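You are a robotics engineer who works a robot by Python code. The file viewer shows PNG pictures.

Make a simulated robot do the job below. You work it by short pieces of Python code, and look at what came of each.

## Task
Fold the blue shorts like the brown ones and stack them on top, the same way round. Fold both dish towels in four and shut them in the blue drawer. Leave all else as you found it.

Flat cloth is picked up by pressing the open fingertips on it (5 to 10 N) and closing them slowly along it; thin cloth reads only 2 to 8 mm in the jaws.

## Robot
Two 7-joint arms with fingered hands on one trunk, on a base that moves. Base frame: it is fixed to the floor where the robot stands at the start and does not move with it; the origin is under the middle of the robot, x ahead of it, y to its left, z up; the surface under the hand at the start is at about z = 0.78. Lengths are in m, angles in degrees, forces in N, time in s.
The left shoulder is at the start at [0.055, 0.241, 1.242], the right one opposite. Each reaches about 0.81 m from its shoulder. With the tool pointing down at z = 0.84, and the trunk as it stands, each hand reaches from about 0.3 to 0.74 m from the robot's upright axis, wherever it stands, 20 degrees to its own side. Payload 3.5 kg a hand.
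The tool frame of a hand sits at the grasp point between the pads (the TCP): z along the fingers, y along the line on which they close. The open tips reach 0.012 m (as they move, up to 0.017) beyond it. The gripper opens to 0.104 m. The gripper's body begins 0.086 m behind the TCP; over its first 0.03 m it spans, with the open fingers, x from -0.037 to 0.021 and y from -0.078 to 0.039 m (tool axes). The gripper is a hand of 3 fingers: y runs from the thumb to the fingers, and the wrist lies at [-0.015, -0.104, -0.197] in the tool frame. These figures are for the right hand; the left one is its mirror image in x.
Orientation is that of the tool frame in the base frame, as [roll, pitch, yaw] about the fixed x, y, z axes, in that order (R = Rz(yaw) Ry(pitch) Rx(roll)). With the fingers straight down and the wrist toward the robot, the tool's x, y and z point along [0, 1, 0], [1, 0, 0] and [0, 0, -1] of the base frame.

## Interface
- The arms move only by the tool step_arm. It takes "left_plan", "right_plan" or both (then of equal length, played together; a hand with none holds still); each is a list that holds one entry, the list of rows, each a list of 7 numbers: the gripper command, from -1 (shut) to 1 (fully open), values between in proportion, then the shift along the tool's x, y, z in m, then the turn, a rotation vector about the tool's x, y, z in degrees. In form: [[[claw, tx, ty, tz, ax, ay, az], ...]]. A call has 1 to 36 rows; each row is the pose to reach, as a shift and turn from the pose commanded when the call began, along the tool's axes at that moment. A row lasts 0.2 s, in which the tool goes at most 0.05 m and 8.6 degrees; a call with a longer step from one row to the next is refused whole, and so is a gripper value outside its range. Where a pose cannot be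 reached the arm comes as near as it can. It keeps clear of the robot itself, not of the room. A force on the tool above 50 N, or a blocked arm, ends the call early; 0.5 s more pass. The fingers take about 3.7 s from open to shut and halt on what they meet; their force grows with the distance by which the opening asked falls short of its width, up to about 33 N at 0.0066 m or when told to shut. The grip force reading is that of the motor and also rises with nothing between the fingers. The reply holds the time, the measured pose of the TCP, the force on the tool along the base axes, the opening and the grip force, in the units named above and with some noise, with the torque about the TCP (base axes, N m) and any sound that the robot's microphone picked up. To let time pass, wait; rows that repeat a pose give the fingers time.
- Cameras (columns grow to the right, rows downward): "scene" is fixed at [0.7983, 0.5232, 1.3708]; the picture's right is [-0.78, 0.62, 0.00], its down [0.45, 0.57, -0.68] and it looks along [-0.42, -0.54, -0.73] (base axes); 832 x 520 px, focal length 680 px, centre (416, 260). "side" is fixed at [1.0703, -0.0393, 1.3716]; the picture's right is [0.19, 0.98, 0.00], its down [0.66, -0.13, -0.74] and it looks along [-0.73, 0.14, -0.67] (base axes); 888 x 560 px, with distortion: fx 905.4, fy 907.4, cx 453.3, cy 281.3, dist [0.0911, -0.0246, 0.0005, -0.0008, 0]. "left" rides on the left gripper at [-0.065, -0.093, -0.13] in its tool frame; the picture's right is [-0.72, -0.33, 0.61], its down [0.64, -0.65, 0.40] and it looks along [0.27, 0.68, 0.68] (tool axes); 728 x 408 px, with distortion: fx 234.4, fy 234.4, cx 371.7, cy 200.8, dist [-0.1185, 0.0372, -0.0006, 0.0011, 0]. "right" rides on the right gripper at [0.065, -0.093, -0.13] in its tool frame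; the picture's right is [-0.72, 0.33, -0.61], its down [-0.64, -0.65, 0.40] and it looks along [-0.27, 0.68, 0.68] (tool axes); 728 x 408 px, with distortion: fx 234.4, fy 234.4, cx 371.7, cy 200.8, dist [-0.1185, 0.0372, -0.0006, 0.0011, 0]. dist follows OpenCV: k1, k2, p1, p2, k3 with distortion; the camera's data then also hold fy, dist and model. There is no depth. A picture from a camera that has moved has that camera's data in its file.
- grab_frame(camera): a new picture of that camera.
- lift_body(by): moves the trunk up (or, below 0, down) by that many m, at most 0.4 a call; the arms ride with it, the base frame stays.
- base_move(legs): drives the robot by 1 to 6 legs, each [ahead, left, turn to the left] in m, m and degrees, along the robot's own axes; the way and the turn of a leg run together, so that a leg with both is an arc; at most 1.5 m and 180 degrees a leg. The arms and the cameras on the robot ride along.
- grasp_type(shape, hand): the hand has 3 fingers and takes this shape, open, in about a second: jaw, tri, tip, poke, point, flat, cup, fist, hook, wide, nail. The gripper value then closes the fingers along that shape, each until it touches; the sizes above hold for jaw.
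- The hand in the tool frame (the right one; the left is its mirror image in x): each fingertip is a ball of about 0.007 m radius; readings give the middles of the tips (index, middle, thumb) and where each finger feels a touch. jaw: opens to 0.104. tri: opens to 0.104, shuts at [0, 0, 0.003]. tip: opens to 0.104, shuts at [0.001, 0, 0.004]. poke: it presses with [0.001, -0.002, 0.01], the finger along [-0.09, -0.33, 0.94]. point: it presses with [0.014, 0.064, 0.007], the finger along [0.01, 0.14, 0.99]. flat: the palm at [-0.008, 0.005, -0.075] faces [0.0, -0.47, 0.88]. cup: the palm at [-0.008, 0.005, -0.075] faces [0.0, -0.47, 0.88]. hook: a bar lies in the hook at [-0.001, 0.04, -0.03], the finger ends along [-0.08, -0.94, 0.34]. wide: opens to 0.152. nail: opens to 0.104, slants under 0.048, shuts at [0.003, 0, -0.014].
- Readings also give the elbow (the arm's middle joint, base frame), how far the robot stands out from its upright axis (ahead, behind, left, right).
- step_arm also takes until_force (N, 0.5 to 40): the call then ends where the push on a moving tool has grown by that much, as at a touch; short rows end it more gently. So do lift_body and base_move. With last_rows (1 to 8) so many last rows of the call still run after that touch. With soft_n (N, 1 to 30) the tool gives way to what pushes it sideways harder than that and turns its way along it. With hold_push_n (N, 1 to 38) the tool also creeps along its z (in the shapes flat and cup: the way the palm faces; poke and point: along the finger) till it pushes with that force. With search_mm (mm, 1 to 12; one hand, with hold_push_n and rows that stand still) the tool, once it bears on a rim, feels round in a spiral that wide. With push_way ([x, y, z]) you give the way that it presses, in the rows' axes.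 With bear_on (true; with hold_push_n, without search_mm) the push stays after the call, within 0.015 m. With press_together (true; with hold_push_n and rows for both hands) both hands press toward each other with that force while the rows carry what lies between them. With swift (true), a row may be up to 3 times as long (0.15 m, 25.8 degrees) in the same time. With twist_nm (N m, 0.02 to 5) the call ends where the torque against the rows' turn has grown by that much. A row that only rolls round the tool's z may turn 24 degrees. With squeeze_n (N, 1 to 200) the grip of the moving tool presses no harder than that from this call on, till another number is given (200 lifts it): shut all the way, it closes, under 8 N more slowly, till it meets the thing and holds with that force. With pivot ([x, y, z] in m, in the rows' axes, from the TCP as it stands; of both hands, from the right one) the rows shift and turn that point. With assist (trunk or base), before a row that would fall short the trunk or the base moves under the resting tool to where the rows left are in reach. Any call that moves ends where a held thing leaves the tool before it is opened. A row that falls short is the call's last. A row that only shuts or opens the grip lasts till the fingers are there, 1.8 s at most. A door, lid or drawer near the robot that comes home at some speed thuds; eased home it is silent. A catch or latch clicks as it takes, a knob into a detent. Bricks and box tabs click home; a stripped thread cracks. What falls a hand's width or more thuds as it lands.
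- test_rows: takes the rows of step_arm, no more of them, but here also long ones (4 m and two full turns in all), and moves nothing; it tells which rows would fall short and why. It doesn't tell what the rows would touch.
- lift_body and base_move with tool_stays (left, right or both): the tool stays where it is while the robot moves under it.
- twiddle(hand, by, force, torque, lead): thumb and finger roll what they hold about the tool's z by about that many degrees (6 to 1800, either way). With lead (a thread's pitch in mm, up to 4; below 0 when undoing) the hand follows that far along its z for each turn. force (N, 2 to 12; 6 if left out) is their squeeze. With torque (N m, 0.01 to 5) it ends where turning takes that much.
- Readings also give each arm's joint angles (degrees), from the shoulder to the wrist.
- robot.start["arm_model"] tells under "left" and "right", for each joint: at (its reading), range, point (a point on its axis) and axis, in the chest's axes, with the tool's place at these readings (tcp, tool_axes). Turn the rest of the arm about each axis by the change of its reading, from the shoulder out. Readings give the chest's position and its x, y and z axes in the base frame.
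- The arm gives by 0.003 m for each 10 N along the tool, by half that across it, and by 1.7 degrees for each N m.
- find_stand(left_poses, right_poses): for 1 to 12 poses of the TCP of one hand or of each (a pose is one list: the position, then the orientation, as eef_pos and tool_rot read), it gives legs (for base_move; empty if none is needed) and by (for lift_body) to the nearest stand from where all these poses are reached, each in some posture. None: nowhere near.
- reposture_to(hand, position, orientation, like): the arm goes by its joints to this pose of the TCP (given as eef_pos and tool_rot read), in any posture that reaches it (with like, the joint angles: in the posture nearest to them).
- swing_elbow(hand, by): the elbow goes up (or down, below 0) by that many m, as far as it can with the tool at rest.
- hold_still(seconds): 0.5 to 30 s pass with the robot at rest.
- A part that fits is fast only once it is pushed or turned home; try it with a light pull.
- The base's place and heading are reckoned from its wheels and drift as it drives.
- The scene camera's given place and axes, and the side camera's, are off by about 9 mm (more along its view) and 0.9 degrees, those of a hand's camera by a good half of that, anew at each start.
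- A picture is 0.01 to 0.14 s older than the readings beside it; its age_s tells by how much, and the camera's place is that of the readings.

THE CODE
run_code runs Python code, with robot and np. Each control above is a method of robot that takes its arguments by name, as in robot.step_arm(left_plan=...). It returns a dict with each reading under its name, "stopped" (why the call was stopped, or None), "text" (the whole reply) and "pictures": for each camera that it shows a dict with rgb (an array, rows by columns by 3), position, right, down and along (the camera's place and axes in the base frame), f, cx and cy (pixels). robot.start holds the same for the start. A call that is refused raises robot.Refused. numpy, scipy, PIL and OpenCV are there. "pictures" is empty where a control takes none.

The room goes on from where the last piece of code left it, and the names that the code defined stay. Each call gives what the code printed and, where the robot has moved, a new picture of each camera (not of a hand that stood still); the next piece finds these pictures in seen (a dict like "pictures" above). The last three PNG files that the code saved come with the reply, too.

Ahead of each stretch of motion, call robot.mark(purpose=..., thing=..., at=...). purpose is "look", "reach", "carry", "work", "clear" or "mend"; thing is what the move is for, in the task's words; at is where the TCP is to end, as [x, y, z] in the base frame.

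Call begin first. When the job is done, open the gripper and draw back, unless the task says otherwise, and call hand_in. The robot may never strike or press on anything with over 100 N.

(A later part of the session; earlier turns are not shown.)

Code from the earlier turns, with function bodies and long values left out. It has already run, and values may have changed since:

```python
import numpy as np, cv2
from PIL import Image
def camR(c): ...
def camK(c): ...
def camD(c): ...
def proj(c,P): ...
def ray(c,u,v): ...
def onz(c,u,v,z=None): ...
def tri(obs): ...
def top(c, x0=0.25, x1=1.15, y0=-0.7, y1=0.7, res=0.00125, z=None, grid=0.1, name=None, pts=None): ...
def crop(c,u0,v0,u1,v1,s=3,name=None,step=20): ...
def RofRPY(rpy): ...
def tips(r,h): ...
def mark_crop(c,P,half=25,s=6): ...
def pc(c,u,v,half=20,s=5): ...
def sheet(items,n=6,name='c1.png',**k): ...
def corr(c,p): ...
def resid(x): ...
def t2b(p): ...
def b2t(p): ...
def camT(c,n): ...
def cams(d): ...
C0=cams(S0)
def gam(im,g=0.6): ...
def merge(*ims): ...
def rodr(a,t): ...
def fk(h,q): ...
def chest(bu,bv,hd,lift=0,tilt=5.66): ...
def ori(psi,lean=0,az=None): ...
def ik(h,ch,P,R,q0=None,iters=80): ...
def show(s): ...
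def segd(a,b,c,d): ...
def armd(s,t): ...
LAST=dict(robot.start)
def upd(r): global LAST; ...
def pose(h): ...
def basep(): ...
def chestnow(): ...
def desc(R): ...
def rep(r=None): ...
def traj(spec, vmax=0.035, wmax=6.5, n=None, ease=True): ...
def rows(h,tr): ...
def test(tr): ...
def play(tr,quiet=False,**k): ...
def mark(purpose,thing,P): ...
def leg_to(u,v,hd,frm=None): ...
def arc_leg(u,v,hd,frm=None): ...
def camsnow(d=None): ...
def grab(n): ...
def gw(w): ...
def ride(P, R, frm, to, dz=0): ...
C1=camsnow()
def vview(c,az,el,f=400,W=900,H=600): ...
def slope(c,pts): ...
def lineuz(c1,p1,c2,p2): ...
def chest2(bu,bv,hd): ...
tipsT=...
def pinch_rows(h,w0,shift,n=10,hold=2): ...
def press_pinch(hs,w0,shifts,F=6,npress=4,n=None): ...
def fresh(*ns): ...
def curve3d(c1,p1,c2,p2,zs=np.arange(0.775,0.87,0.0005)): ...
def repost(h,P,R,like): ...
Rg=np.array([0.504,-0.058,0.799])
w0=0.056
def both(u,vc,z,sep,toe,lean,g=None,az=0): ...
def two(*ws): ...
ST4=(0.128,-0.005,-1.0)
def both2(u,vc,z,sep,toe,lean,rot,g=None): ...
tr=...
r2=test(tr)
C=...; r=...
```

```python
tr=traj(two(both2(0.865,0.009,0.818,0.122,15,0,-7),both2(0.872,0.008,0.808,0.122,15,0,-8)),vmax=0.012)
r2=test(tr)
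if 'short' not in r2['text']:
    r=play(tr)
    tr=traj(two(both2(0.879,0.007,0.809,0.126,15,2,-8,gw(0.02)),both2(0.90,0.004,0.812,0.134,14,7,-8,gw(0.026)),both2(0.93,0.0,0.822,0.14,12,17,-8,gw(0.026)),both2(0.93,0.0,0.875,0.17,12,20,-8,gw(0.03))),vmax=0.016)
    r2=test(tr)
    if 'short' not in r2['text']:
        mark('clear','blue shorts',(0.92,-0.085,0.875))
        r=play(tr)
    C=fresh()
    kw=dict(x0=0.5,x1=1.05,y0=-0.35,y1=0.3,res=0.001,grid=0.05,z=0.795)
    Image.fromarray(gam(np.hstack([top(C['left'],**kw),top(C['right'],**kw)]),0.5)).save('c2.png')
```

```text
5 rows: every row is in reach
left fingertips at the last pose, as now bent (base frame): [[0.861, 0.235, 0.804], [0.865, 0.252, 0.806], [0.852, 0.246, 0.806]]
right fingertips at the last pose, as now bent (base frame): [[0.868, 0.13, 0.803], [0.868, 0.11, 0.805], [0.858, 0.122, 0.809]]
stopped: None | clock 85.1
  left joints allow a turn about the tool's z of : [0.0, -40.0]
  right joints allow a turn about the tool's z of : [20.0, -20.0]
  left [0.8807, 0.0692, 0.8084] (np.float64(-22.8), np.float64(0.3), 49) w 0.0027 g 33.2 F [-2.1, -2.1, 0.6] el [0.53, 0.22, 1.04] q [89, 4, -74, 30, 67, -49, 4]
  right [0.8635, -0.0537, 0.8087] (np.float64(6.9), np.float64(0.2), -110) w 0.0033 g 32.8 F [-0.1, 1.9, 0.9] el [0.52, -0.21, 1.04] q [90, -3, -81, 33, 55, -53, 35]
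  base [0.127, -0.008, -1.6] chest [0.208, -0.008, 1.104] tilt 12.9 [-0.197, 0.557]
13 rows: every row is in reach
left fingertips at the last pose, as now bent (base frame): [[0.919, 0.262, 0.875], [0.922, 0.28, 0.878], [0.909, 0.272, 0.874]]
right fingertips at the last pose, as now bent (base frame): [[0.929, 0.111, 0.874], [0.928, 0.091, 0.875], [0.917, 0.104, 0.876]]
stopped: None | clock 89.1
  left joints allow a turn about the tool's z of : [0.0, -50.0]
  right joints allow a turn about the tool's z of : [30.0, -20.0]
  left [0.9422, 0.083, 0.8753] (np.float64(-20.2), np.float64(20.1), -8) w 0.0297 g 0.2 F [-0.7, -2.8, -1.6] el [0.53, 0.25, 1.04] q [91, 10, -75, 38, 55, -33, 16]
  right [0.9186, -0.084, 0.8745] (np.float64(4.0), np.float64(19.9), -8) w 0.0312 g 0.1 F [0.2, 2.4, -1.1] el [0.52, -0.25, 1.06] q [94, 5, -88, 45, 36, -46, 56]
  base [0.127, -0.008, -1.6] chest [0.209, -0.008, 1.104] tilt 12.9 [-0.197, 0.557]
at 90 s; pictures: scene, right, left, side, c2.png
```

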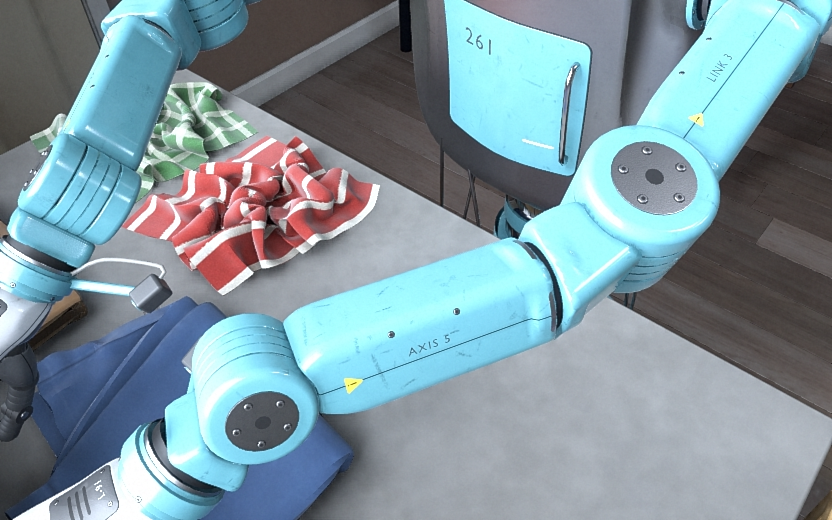

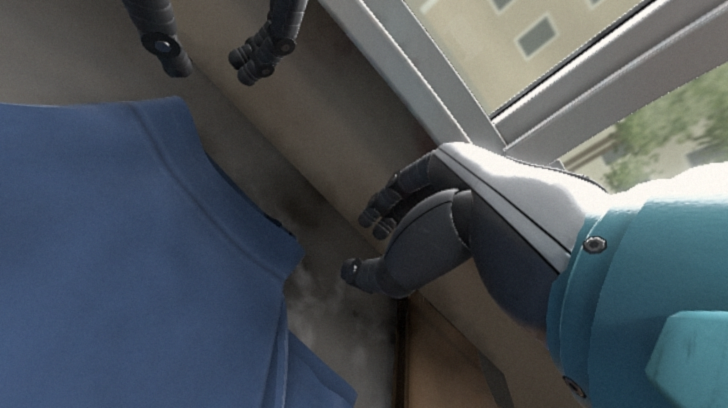

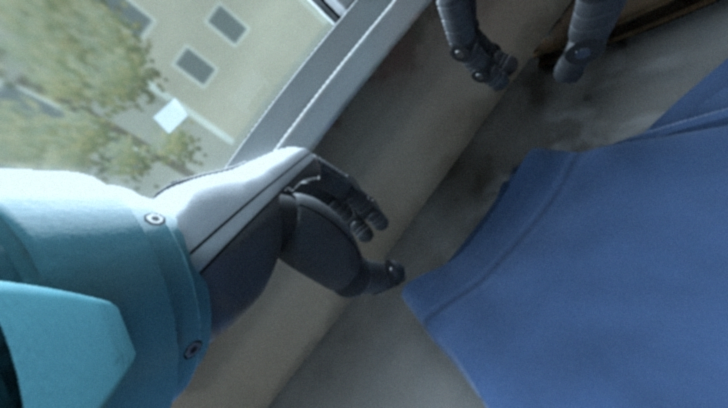

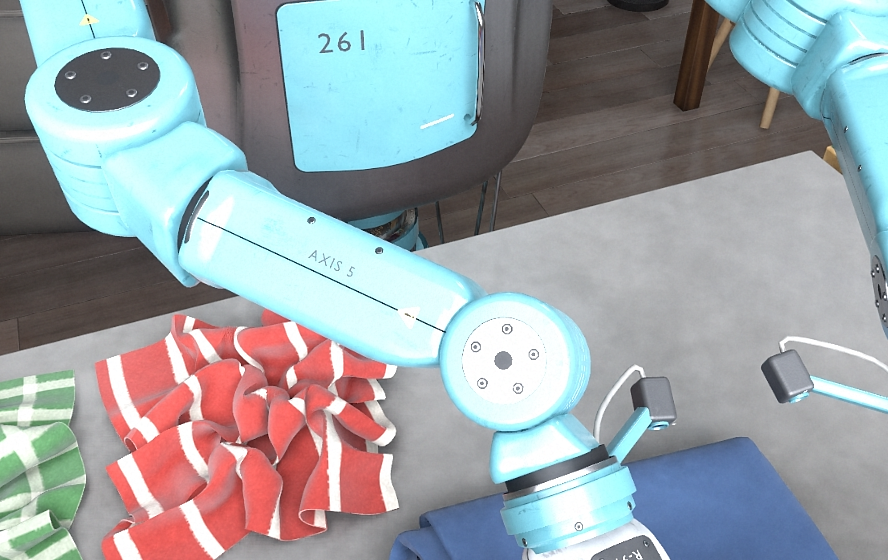

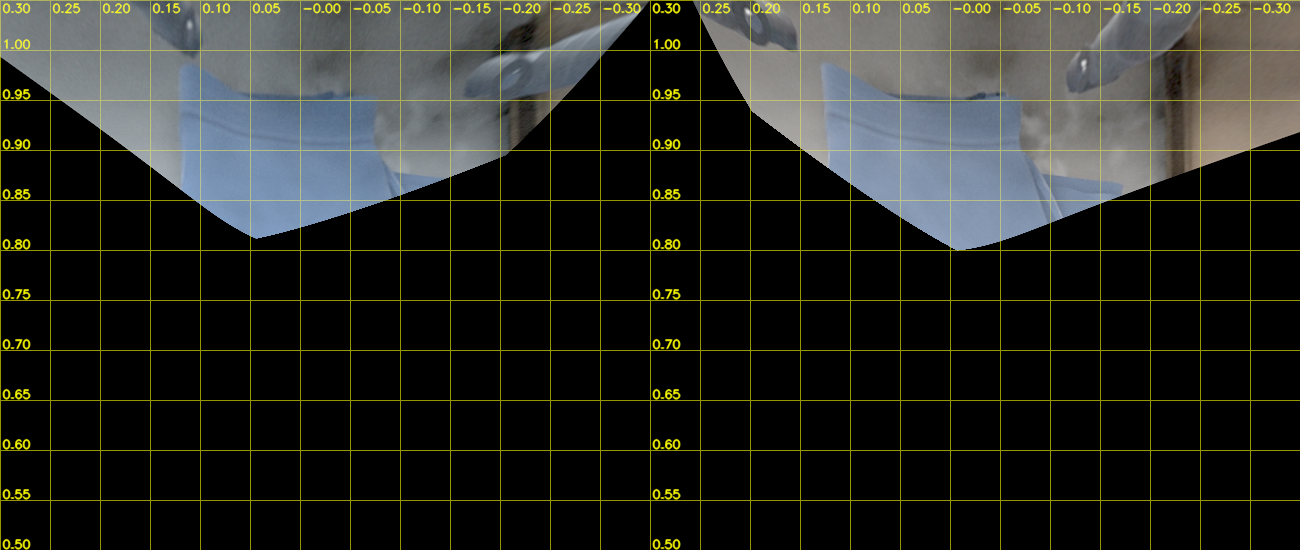

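```python
tr=traj({'left':[((0.82,0.11,0.92),ori(-22,12,-9),gw(0.05)),((0.70,0.115,0.915),ori(-22,6,-22),gw(0.065))],'right':[((0.79,-0.095,0.92),ori(2,12,-9),gw(0.05)),((0.665,-0.10,0.915),ori(2,6,2),gw(0.065))]},vmax=0.04)
r2=test(tr)
if 'short' not in r2['text']:
    mark('reach','blue shorts',(0.665,-0.10,0.915))
    r=play(tr)
    C=fresh()
    kw=dict(x0=0.55,x1=1.08,y0=-0.35,y1=0.25,res=0.001,grid=0.05,z=0.795)
    Image.fromarray(gam(np.hstack([top(C['left'],**kw),top(C['right'],**kw)]),0.5)).save('c2.png')
    Image.fromarray(gam(np.hstack([top(C['scene'],**kw),top(C['side'],**kw)]),0.7)).save('c1.png')
```

```text
9 rows: every row is in reach
left fingertips at the last pose, as now bent (base frame): [[0.684, 0.243, 0.913], [0.687, 0.26, 0.913], [0.64, 0.257, 0.91]]
right fingertips at the last pose, as now bent (base frame): [[0.692, 0.045, 0.913], [0.696, 0.028, 0.913], [0.65, 0.028, 0.909]]
stopped: None | clock 92.6
  left joints allow a turn about the tool's z of : [190.0, -140.0]
  right joints allow a turn about the tool's z of : [130.0, -220.0]
  left [0.6999, 0.1162, 0.9148] (np.float64(-21.7), np.float64(5.8), -23) w 0.0642 g 0.1 F [-0.2, -0.1, 0.0] el [0.47, 0.42, 1.06] q [91, 46, -75, 115, 53, -70, 50]
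  right [0.6643, -0.1012, 0.9149] (np.float64(1.9), np.float64(6.2), 2) w 0.0633 g 0.0 F [0.6, 0.1, -0.3] el [0.49, -0.39, 1.08] q [98, 33, -84, 120, 45, -89, 82]
  base [0.127, -0.008, -1.6] chest [0.209, -0.008, 1.103] tilt 13.0 [-0.197, 0.557]
at 93 s; pictures: scene, right, left, side, c2.png, c1.png
```

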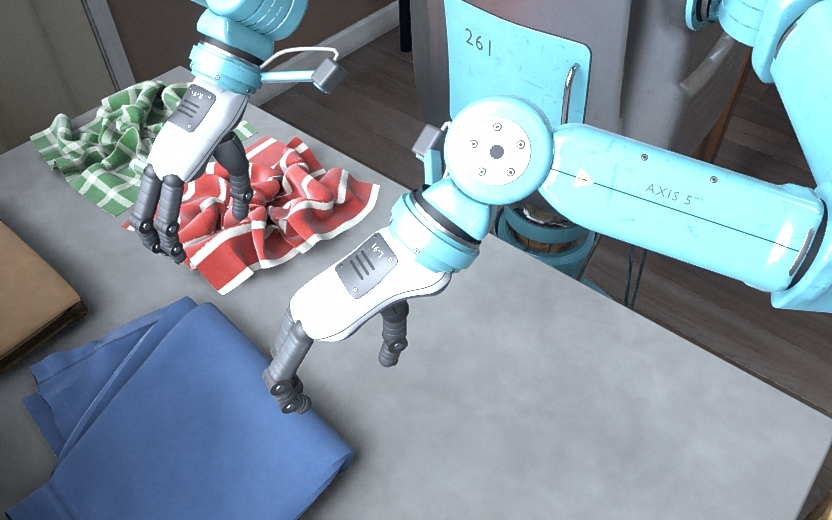

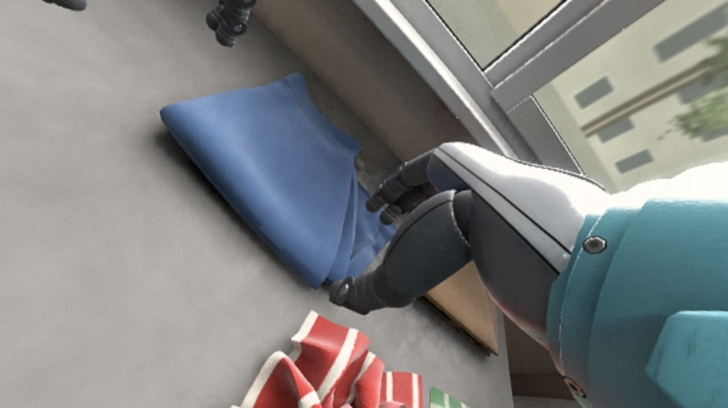

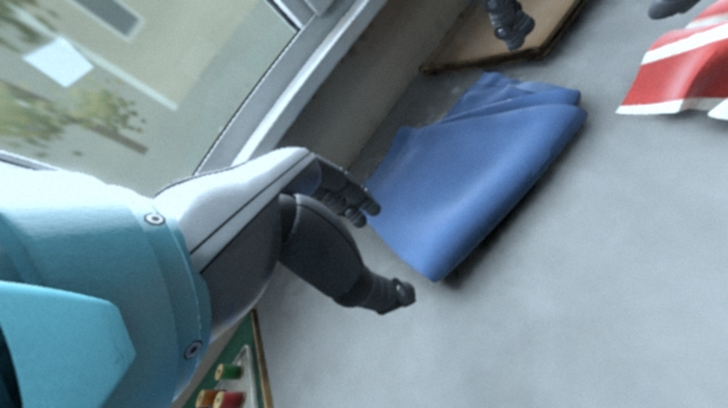

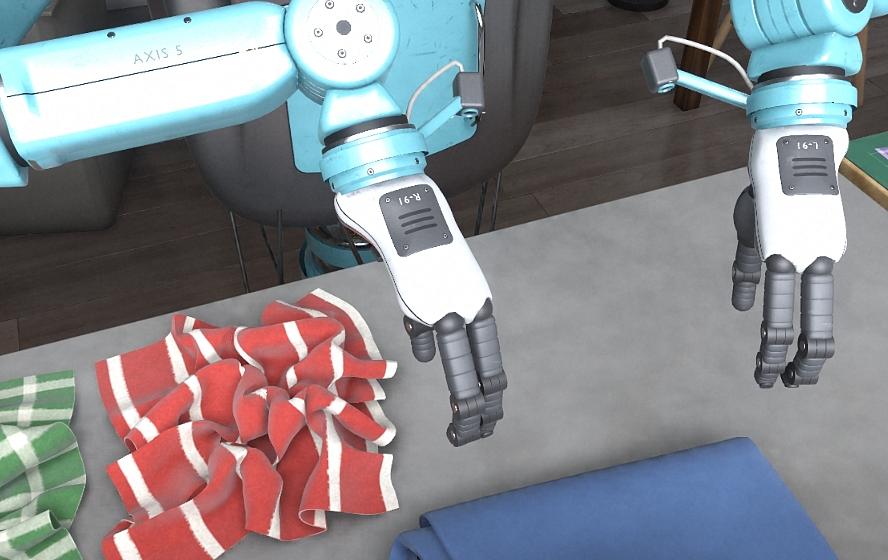

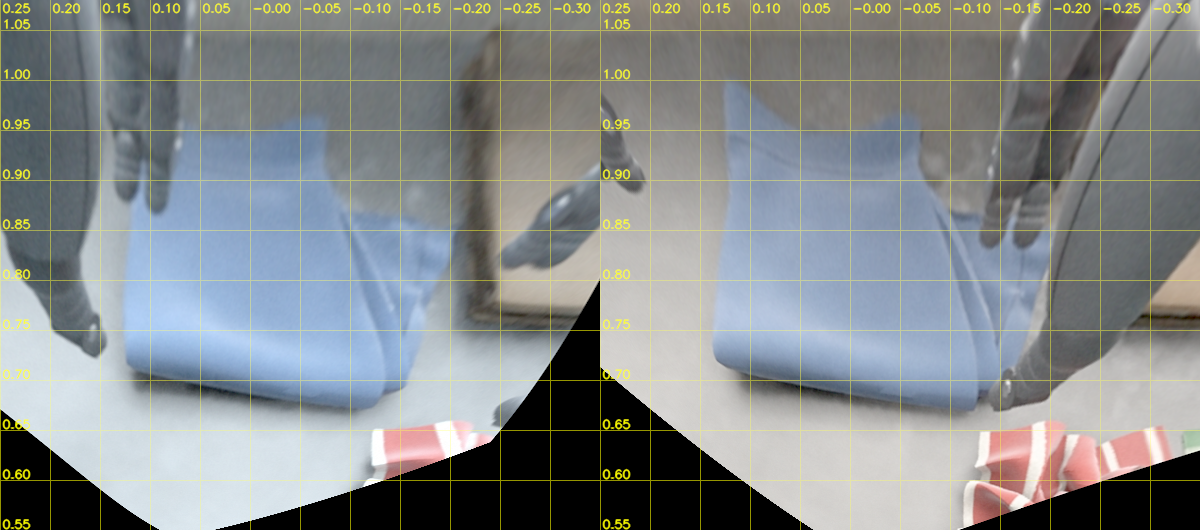

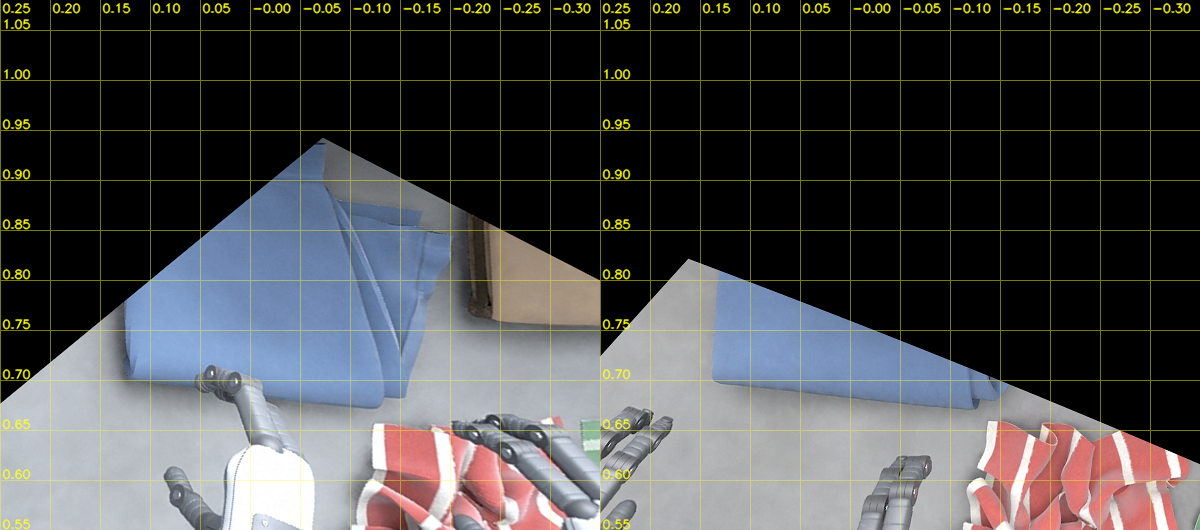

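```python
w0=0.054
Lg=np.array([0.7115,0.088,0.804]); Rg=np.array([0.6865,-0.094,0.804])
tr=traj({'left':[(Lg+[-0.002,0,0.045],ori(-15,8,-15),gw(w0)),(Lg,None,None)],'right':[(Rg+[-0.002,0,0.045],ori(-1,8,-1),gw(w0)),(Rg,None,None)]},vmax=0.022)
r=test(tr)
if 'short' not in r['text']:
    mark('reach','blue shorts',Rg)
    r=play(tr)
    g=gw(w0)
    r=upd(robot.step_arm(left_plan=[[[g,0,0,0,0,0,0]]*5],right_plan=[[[g,0,0,0,0,0,0]]*5],hold_push_n=7)); rep(r)
    print(tipsT('left').round(4),tipsT('right').round(4))
    C=fresh()
    Image.fromarray(gam(np.hstack([crop(C['left'],310,150,490,330,s=3),crop(C['right'],270,150,450,330,s=3)]))).save('c2.png')
```

```text
7 rows: every row is in reach
left fingertips at the last pose, as now bent (base frame): [[0.719, 0.22, 0.806], [0.72, 0.236, 0.806], [0.641, 0.231, 0.796]]
right fingertips at the last pose, as now bent (base frame): [[0.73, 0.059, 0.805], [0.732, 0.042, 0.805], [0.653, 0.038, 0.795]]
stopped: None | clock 94.4
  left joints allow a turn about the tool's z of : [190.0, -130.0]
  right joints allow a turn about the tool's z of : [110.0, -60.0]
  left [0.7124, 0.0876, 0.8054] (np.float64(-15.3), np.float64(8.2), -13) w 0.0534 g 0.0 F [-0.3, -0.6, 1.4] el [0.47, 0.39, 1.0] q [79, 38, -82, 109, 30, -66, 64]
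  right [0.6869, -0.0932, 0.8037] (np.float64(-0.6), np.float64(7.6), -1) w 0.054 g 0.0 F [0.1, -0.4, 0.0] el [0.49, -0.38, 1.02] q [86, 29, -93, 110, 28, -80, 87]
  base [0.127, -0.008, -1.6] chest [0.208, -0.008, 1.104] tilt 12.9 [-0.197, 0.557]
stopped: None | clock 95.8
  left_mean force : [-0.16, -0.39, 3.36]
  right_mean force : [-0.19, -0.47, 3.78]
  right_touch : [None, None, [0.0031, -0.0387, 0.0121]]
  left joints allow a turn about the tool's z of : [190.0, -140.0]
  right joints allow a turn about the tool's z of : [110.0, -60.0]
  left [0.7125, 0.0879, 0.801] (np.float64(-15.3), np.float64(8.5), -13) w 0.054 g 0.1 F [-0.2, -0.6, 3.3] el [0.47, 0.39, 1.0] q [78, 38, -82, 108, 29, -65, 65]
  right [0.6881, -0.093, 0.7968] (np.float64(-0.9), np.float64(7.6), 0) w 0.0543 g 0.0 F [-1.0, -0.6, 6.1] el [0.49, -0.37, 1.01] q [86, 29, -93, 109, 27, -80, 88]
  base [0.127, -0.008, -1.6] chest [0.208, -0.008, 1.104] tilt 12.9 [-0.197, 0.557]
[[0.7439 0.0732 0.8014]
 [0.7489 0.0885 0.8021]
 [0.6791 0.0968 0.7926]] [[ 0.7216 -0.0876  0.7976]
 [ 0.7216 -0.104   0.7971]
 [ 0.6534 -0.0926  0.7886]]
at 96 s; pictures: scene, right, left, side, c2.png
```

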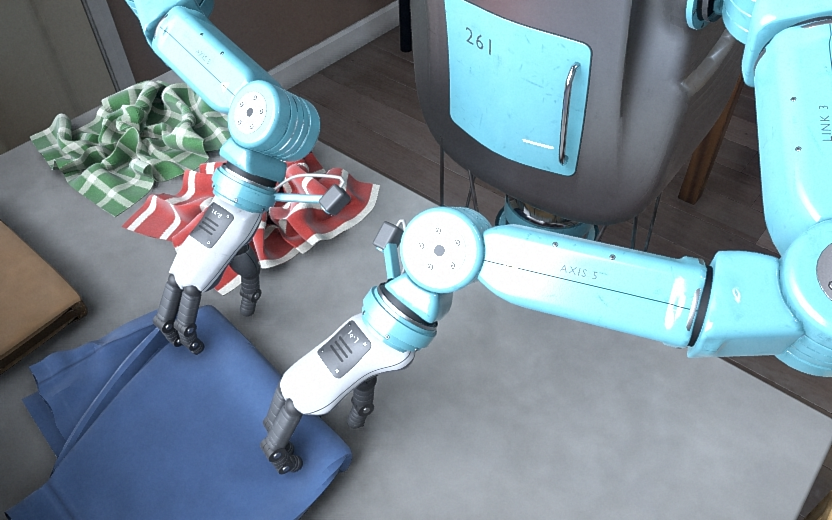

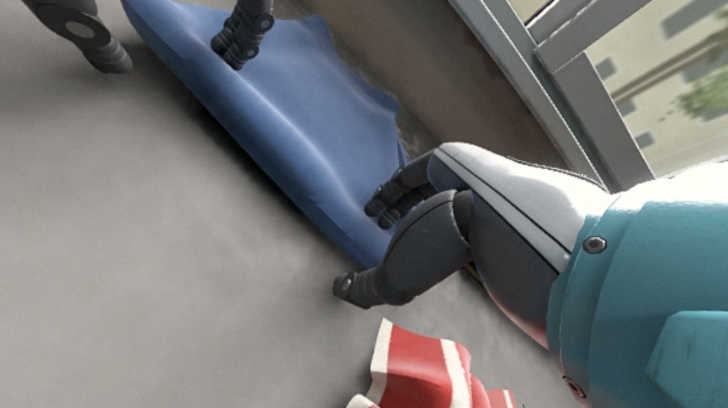

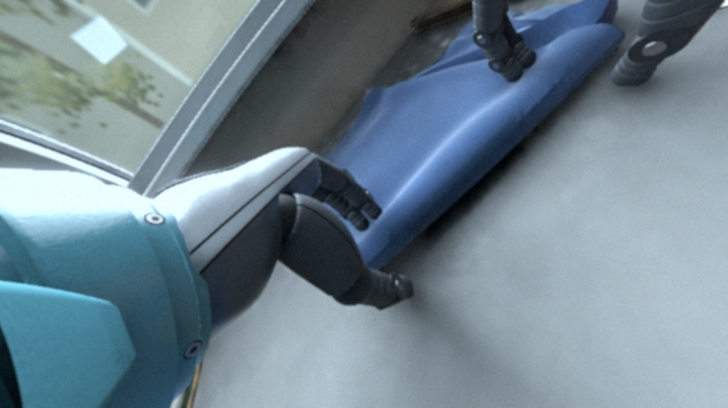

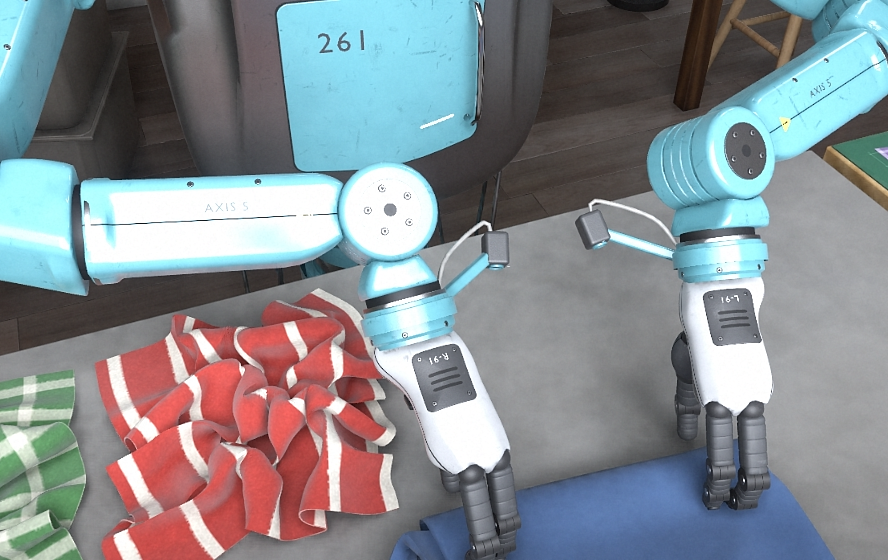

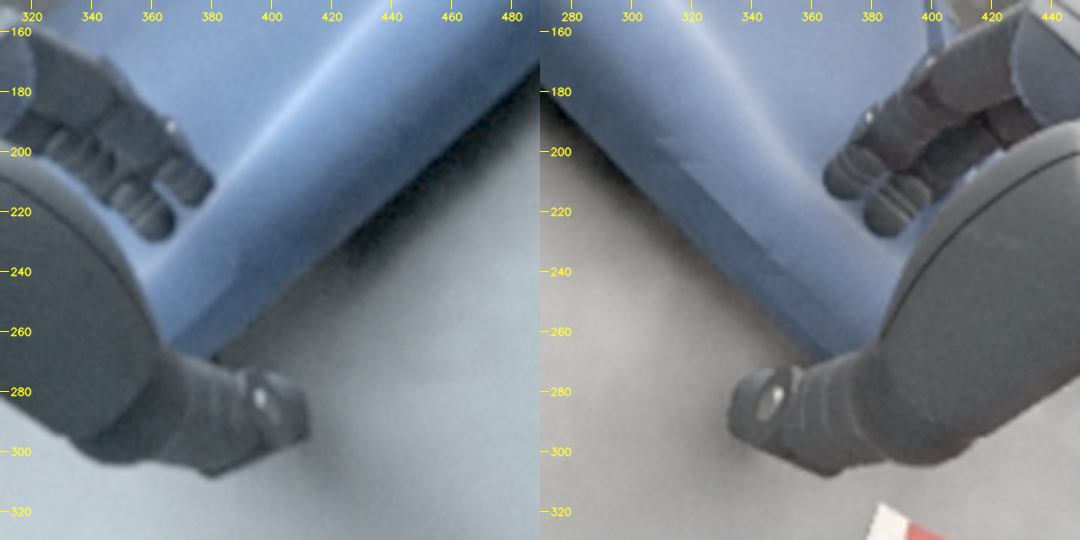

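```python
def scoop_rows(h,w0,hgt,dend=0.028,n=12,hold=3,back=0.003):
    p,R=pose(h); y=R[:,1]; psi=np.degrees(np.arctan2(y[1],y[0])); l0=np.degrees(np.arcsin(y[2]))
    d0=w0+0.014; fp=p+y*d0/2; yh=np.array([np.cos(np.radians(psi)),np.sin(np.radians(psi)),0]); out=[]
    for i in range(1,n+1):
        w=w0*(1-i/n); d=max(w+0.014,dend)
        ln=np.degrees(np.arcsin(hgt/d)); ln=l0+(ln-l0)*min(1,i/2)
        Rn=ori(psi,ln,psi); P=fp-Rn[:,1]*d/2-yh*back*i/n
        out.append((P,Rn,gw(w)))
    return out+[out[-1]]*hold
tr={'left':scoop_rows('left',w0,0.0125,dend=0.03),'right':scoop_rows('right',w0,0.009,dend=0.026)}
mark('work','blue shorts',tr['right'][-1][0])
r=play(tr,hold_push_n=6)
print(LAST['left_fingertips'],LAST['right_fingertips']); print(tipsT('left').round(4),tipsT('right').round(4))
C=fresh()
Image.fromarray(gam(np.hstack([crop(C['left'],310,150,490,330,s=3),crop(C['right'],270,150,450,330,s=3)]),0.5)).save('c2.png')
```

```text
stopped: None | clock 99.8
  left_mean force : [-2.02, -0.77, 5.91]
  right_mean force : [-1.91, -0.23, 6.25]
  left joints allow a turn about the tool's z of : [70.0, -90.0]
  right joints allow a turn about the tool's z of : [100.0, -80.0]
  left [0.7289, 0.0824, 0.7996] (np.float64(-15.4), np.float64(24.6), -16) w 0.0147 g 32.8 F [-2.2, -0.6, 5.6] el [0.45, 0.4, 0.96] q [69, 40, -81, 110, 3, -58, 75]
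  right [0.7065, -0.0927, 0.7944] (np.float64(-0.9), np.float64(20.8), -1) w 0.0093 g 33.1 F [-1.8, 0.8, 6.4] el [0.48, -0.37, 0.99] q [82, 28, -96, 110, 8, -80, 94]
  base [0.127, -0.008, -1.6] chest [0.207, -0.008, 1.104] tilt 12.9 [-0.197, 0.557]
[[-0.0036, 0.0147, 0.0034], [0.0106, 0.015, 0.0034], [-0.0032, -0.0048, -0.0007]] [[0.0063, 0.012, 0.0039], [-0.0113, 0.0132, 0.0034], [0.0009, -0.0047, -0.0004]]
[[0.7422 0.075  0.8026]
 [0.7462 0.0886 0.8027]
 [0.7235 0.0806 0.7983]] [[ 0.7192 -0.0866  0.795 ]
 [ 0.7199 -0.1042  0.7959]
 [ 0.702  -0.0917  0.7931]]
at 100 s; pictures: scene, right, left, side, c2.png
```

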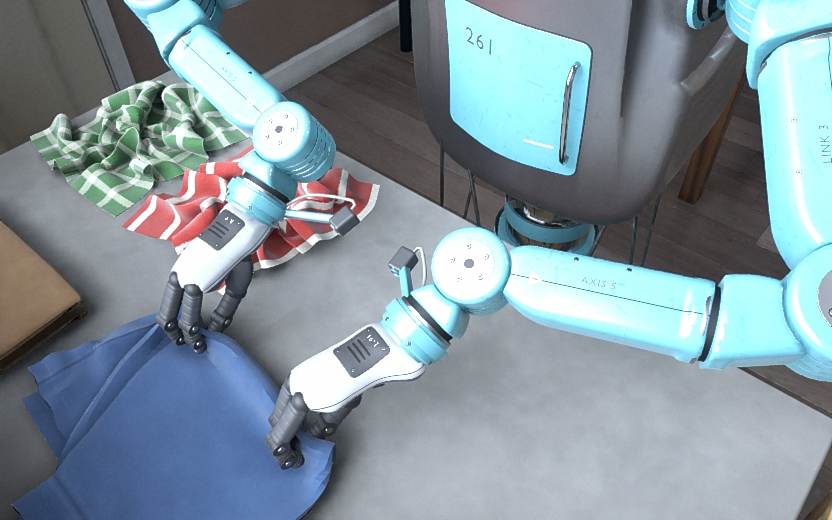

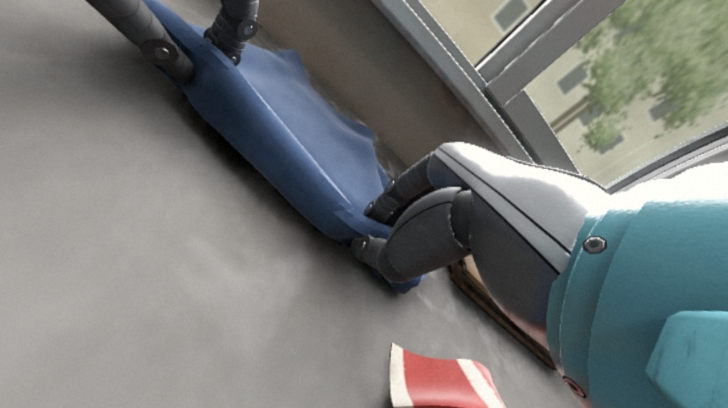

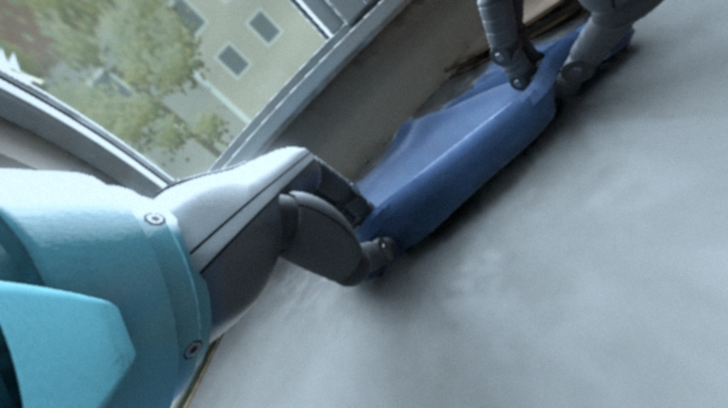

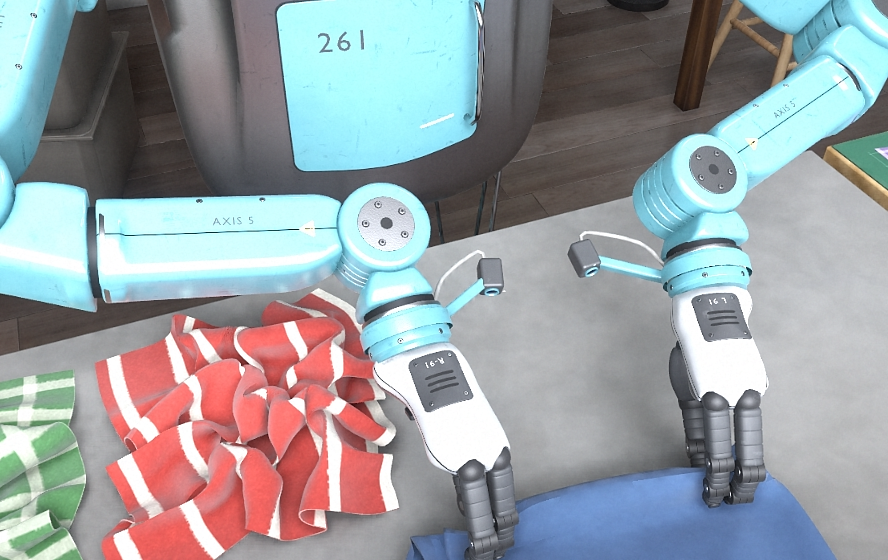

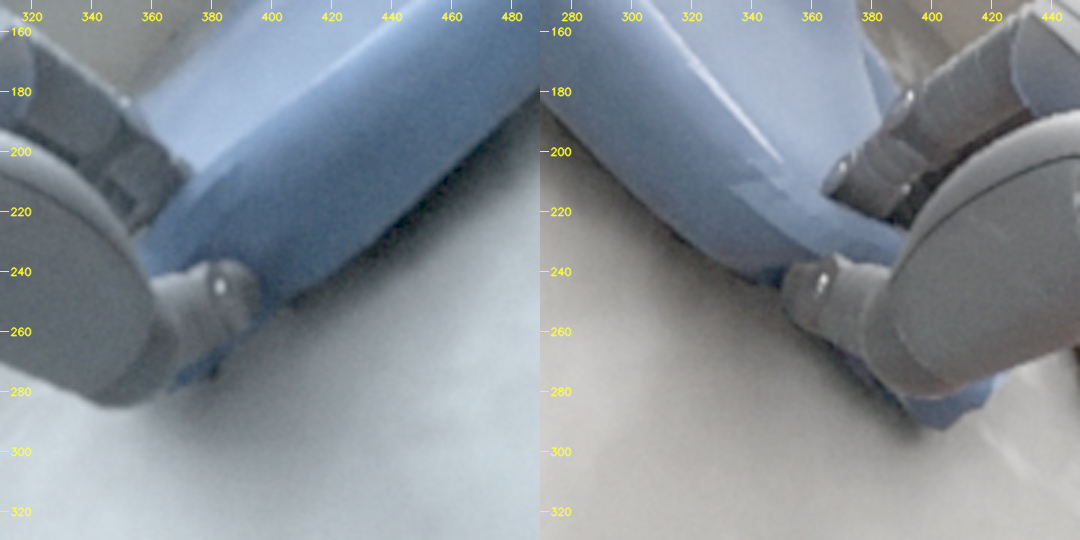

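```python
print('leg foot',[onz(C1['left'],*p,0).round(2).tolist() for p in [(463,330),(463,338)]],[onz(C0['left'],*p,0).round(2).tolist() for p in [(678,152),(695,155)]])
print('wall base',[onz(C1['scene'],*p,0).round(2).tolist() for p in [(262,103),(350,58),(430,10)]],[onz(C1['left'],*p,0).round(2).tolist() for p in [(372,190),(400,100),(412,60)]])
print('right cam',[onz(C1['right'],*p,0).round(2).tolist() for p in [(284,278),(310,360),(280,400)]])
print('left leg',[onz(C0['left'],*p,0).round(2).tolist() for p in [(478,357)]])
sep=0.178
tr=traj(two(both2(0.725,-0.005,0.86,sep,7,28,-7),both2(0.77,-0.005,0.96,sep,7,38,-5),both2(0.84,-0.005,1.04,sep,7,50,-2),both2(0.90,-0.005,1.085,sep,7,56,0)),vmax=0.025)
r=test(tr)
if 'short' not in r['text']:
    mark('carry','blue shorts',(0.90,-0.094,1.085))
    r=play(tr)
```

```text
leg foot [[0.39, -0.56, 0.0], [0.42, -0.55, 0.0]] [[0.43, -0.55, 0.0], [0.4, -0.55, 0.0]]
wall base [[-0.33, -1.4, 0.0], [-0.75, -1.36, 0.0], [-1.24, -1.36, 0.0]] [[-0.33, -1.4, 0.0], [-1.23, -1.41, 0.0], [-1.77, -1.42, 0.0]]
right cam [[1.08, -0.91, 0.0], [1.03, -1.43, 0.0], [0.79, -1.46, 0.0]]
left leg [[0.41, 0.43, 0.0]]
18 rows: every row is in reach
left fingertips at the last pose, as now bent (base frame): [[0.879, 0.259, 1.09], [0.877, 0.273, 1.092], [0.864, 0.259, 1.076]]
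right fingertips at the last pose, as now bent (base frame): [[0.911, 0.097, 1.087], [0.915, 0.081, 1.09], [0.9, 0.088, 1.075]]
stopped: None | clock 104.5
  left joints allow a turn about the tool's z of : [70.0, -110.0]
  right joints allow a turn about the tool's z of : [100.0, -110.0]
  left [0.902, 0.0844, 1.0797] (np.float64(-7.2), np.float64(55.6), 0) w 0.0102 g 33.1 F [-0.5, -1.2, -3.1] el [0.52, 0.33, 1.05] q [91, 25, -71, 86, -6, -55, 70]
  right [0.9032, -0.0936, 1.0793] (np.float64(7.4), np.float64(55.7), 0) w 0.0081 g 32.6 F [0.5, 0.1, -1.7] el [0.51, -0.34, 1.1] q [103, 22, -89, 81, -2, -54, 84]
  base [0.127, -0.008, -1.6] chest [0.209, -0.008, 1.104] tilt 12.9 [-0.197, 0.557]
at 105 s; pictures: scene, right, left, side
```

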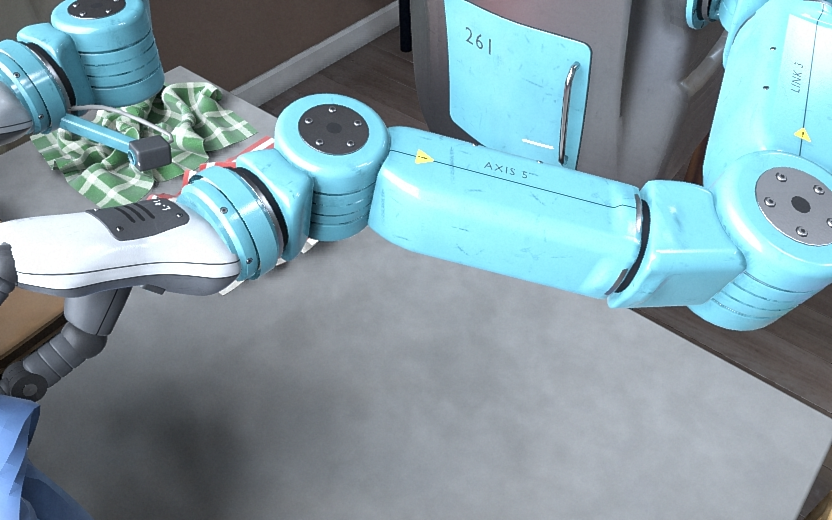

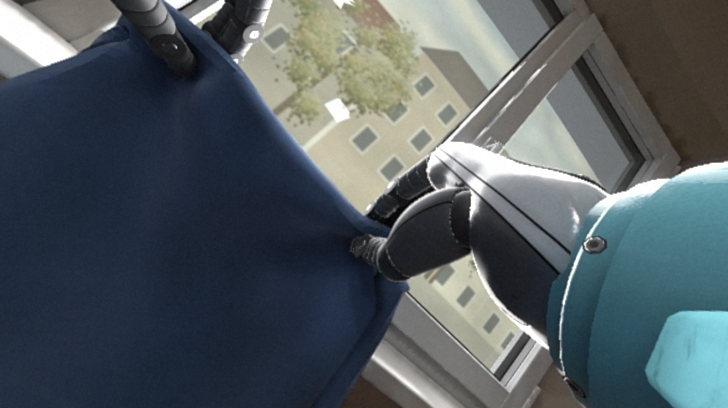

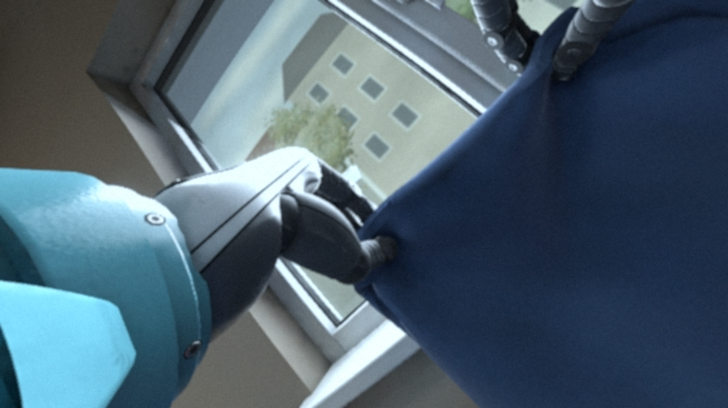

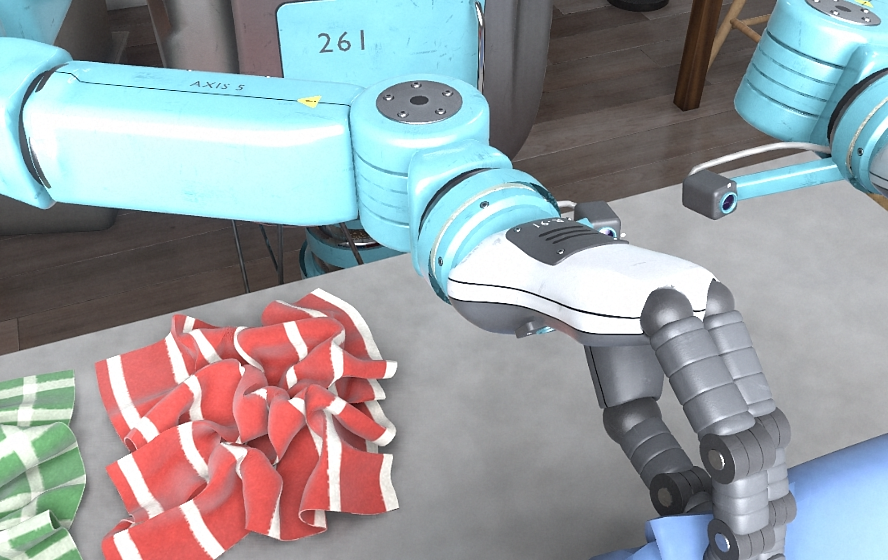

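```python
C=fresh()
Image.fromarray(gam(crop(C['scene'],0,340,200,520,s=4),0.7)).save('c1.png')
c=C['scene']
for p in [(40,403),(26,465),(88,519),(50,519)]:
    d=ray(c,*p); print(p,[(c['position']+d*(v-c['position'][1])/d[1]).round(3).tolist() for v in (0.14,0.125,0.09)])
Image.fromarray(gam(np.hstack([vview(C['left'],-10,-15,f=200,W=600,H=600)['rgb'],vview(C['right'],10,-15,f=200,W=600,H=600)['rgb']]),0.5)).save('c2.png')
print(C['left']['position'],C['right']['position'])
```

```text
(40, 403) [[0.878, 0.14, 1.122], [0.877, 0.125, 1.105], [0.874, 0.09, 1.066]]
(26, 465) [[0.896, 0.14, 1.095], [0.897, 0.125, 1.076], [0.898, 0.09, 1.033]]
(88, 519) [[0.893, 0.14, 1.029], [0.893, 0.125, 1.006], [0.893, 0.09, 0.953]]
(50, 519) [[0.904, 0.14, 1.051], [0.905, 0.125, 1.029], [0.907, 0.09, 0.979]]
[0.73160771 0.03191102 1.07118664] [ 0.73211671 -0.04189574  1.07056955]
at 106 s; pictures: c1.png, c2.png
```

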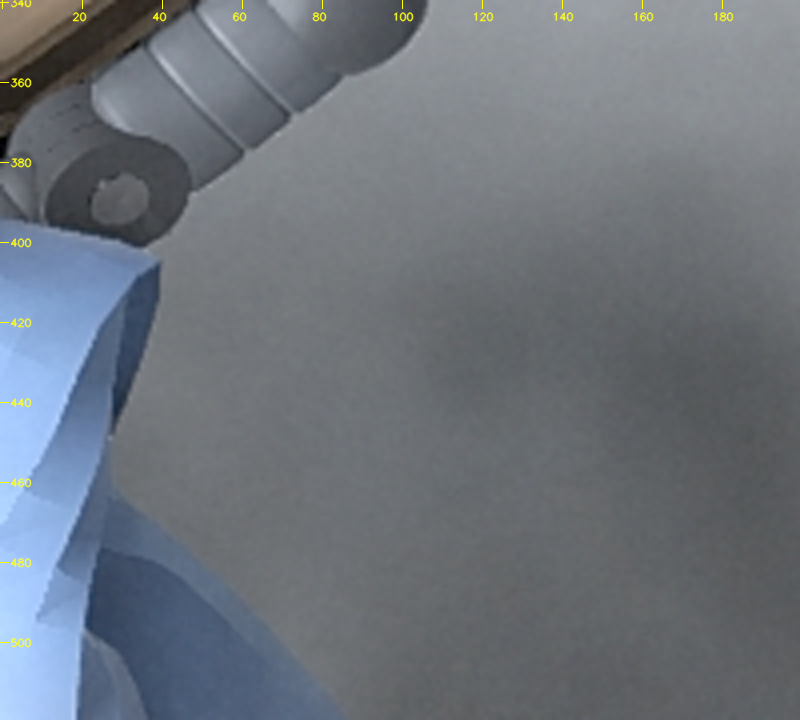

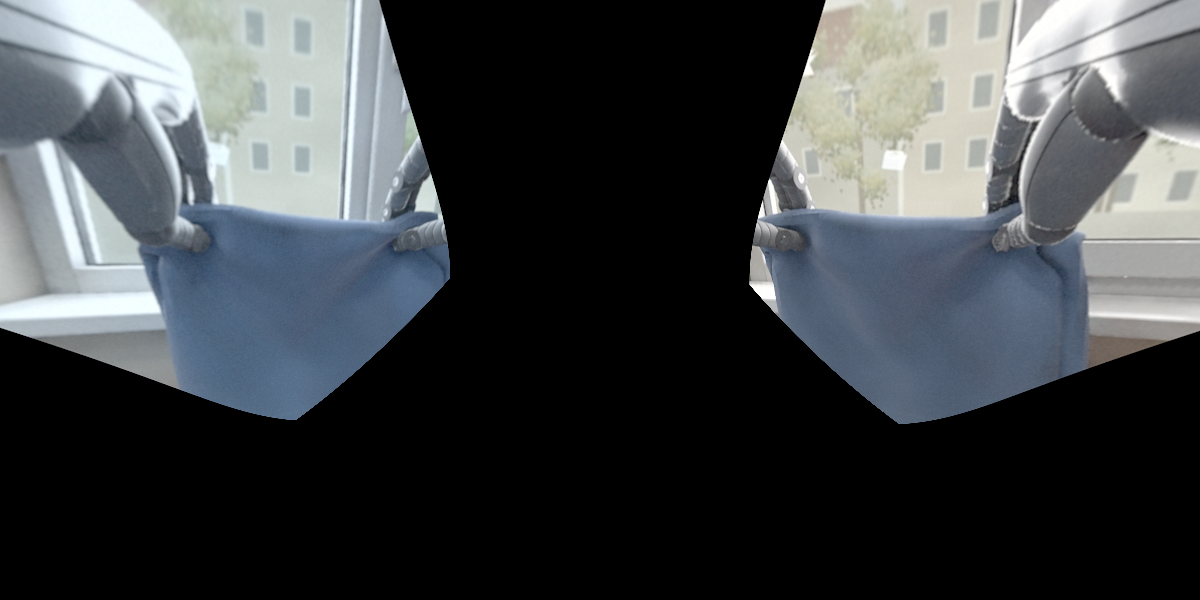

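```python
ST5=(0.13,-0.362,-1.6)
mark('carry','blue shorts',(0.905,-0.447,1.08))
r=upd(robot.base_move(legs=[arc_leg(*ST5)])); rep(r)
C=fresh()
kw=dict(x0=0.35,x1=0.95,y0=-0.65,y1=0.0,res=0.001,grid=0.05,z=0.81)
Image.fromarray(gam(top(C['scene'],**kw),0.7)).save('c1.png')
for n in ('scene','side'): print(n,proj(C[n],np.vstack([tipsT('left'),tipsT('right')])).round(0).tolist())
```

```text
stopped: None | clock 108.5
  left [0.9048, -0.265, 1.0799] (np.float64(-7.1), np.float64(55.6), 0) w 0.0102 g 33.4 F [-0.5, -1.2, -2.8] el [0.52, -0.02, 1.05] q [91, 25, -71, 86, -6, -55, 70]
  right [0.9069, -0.4431, 1.0792] (np.float64(7.5), np.float64(55.7), 0) w 0.0081 g 33.3 F [0.7, -0.0, -2.1] el [0.51, -0.69, 1.1] q [103, 22, -89, 81, -2, -53, 84]
  base [0.131, -0.357, -1.6] chest [0.212, -0.358, 1.104] tilt 12.9 [-0.198, 0.556]
scene [[-298.0, 139.0], [-291.0, 148.0], [-258.0, 147.0], [-357.0, 65.0], [-365.0, 57.0], [-330.0, 71.0]]
side [[214.0, 797.0], [273.0, 769.0], [221.0, 762.0], [-10000.0, -10000.0], [-10000.0, -10000.0], [-10000.0, -10000.0]]
at 110 s; pictures: scene, right, left, side, c1.png
```

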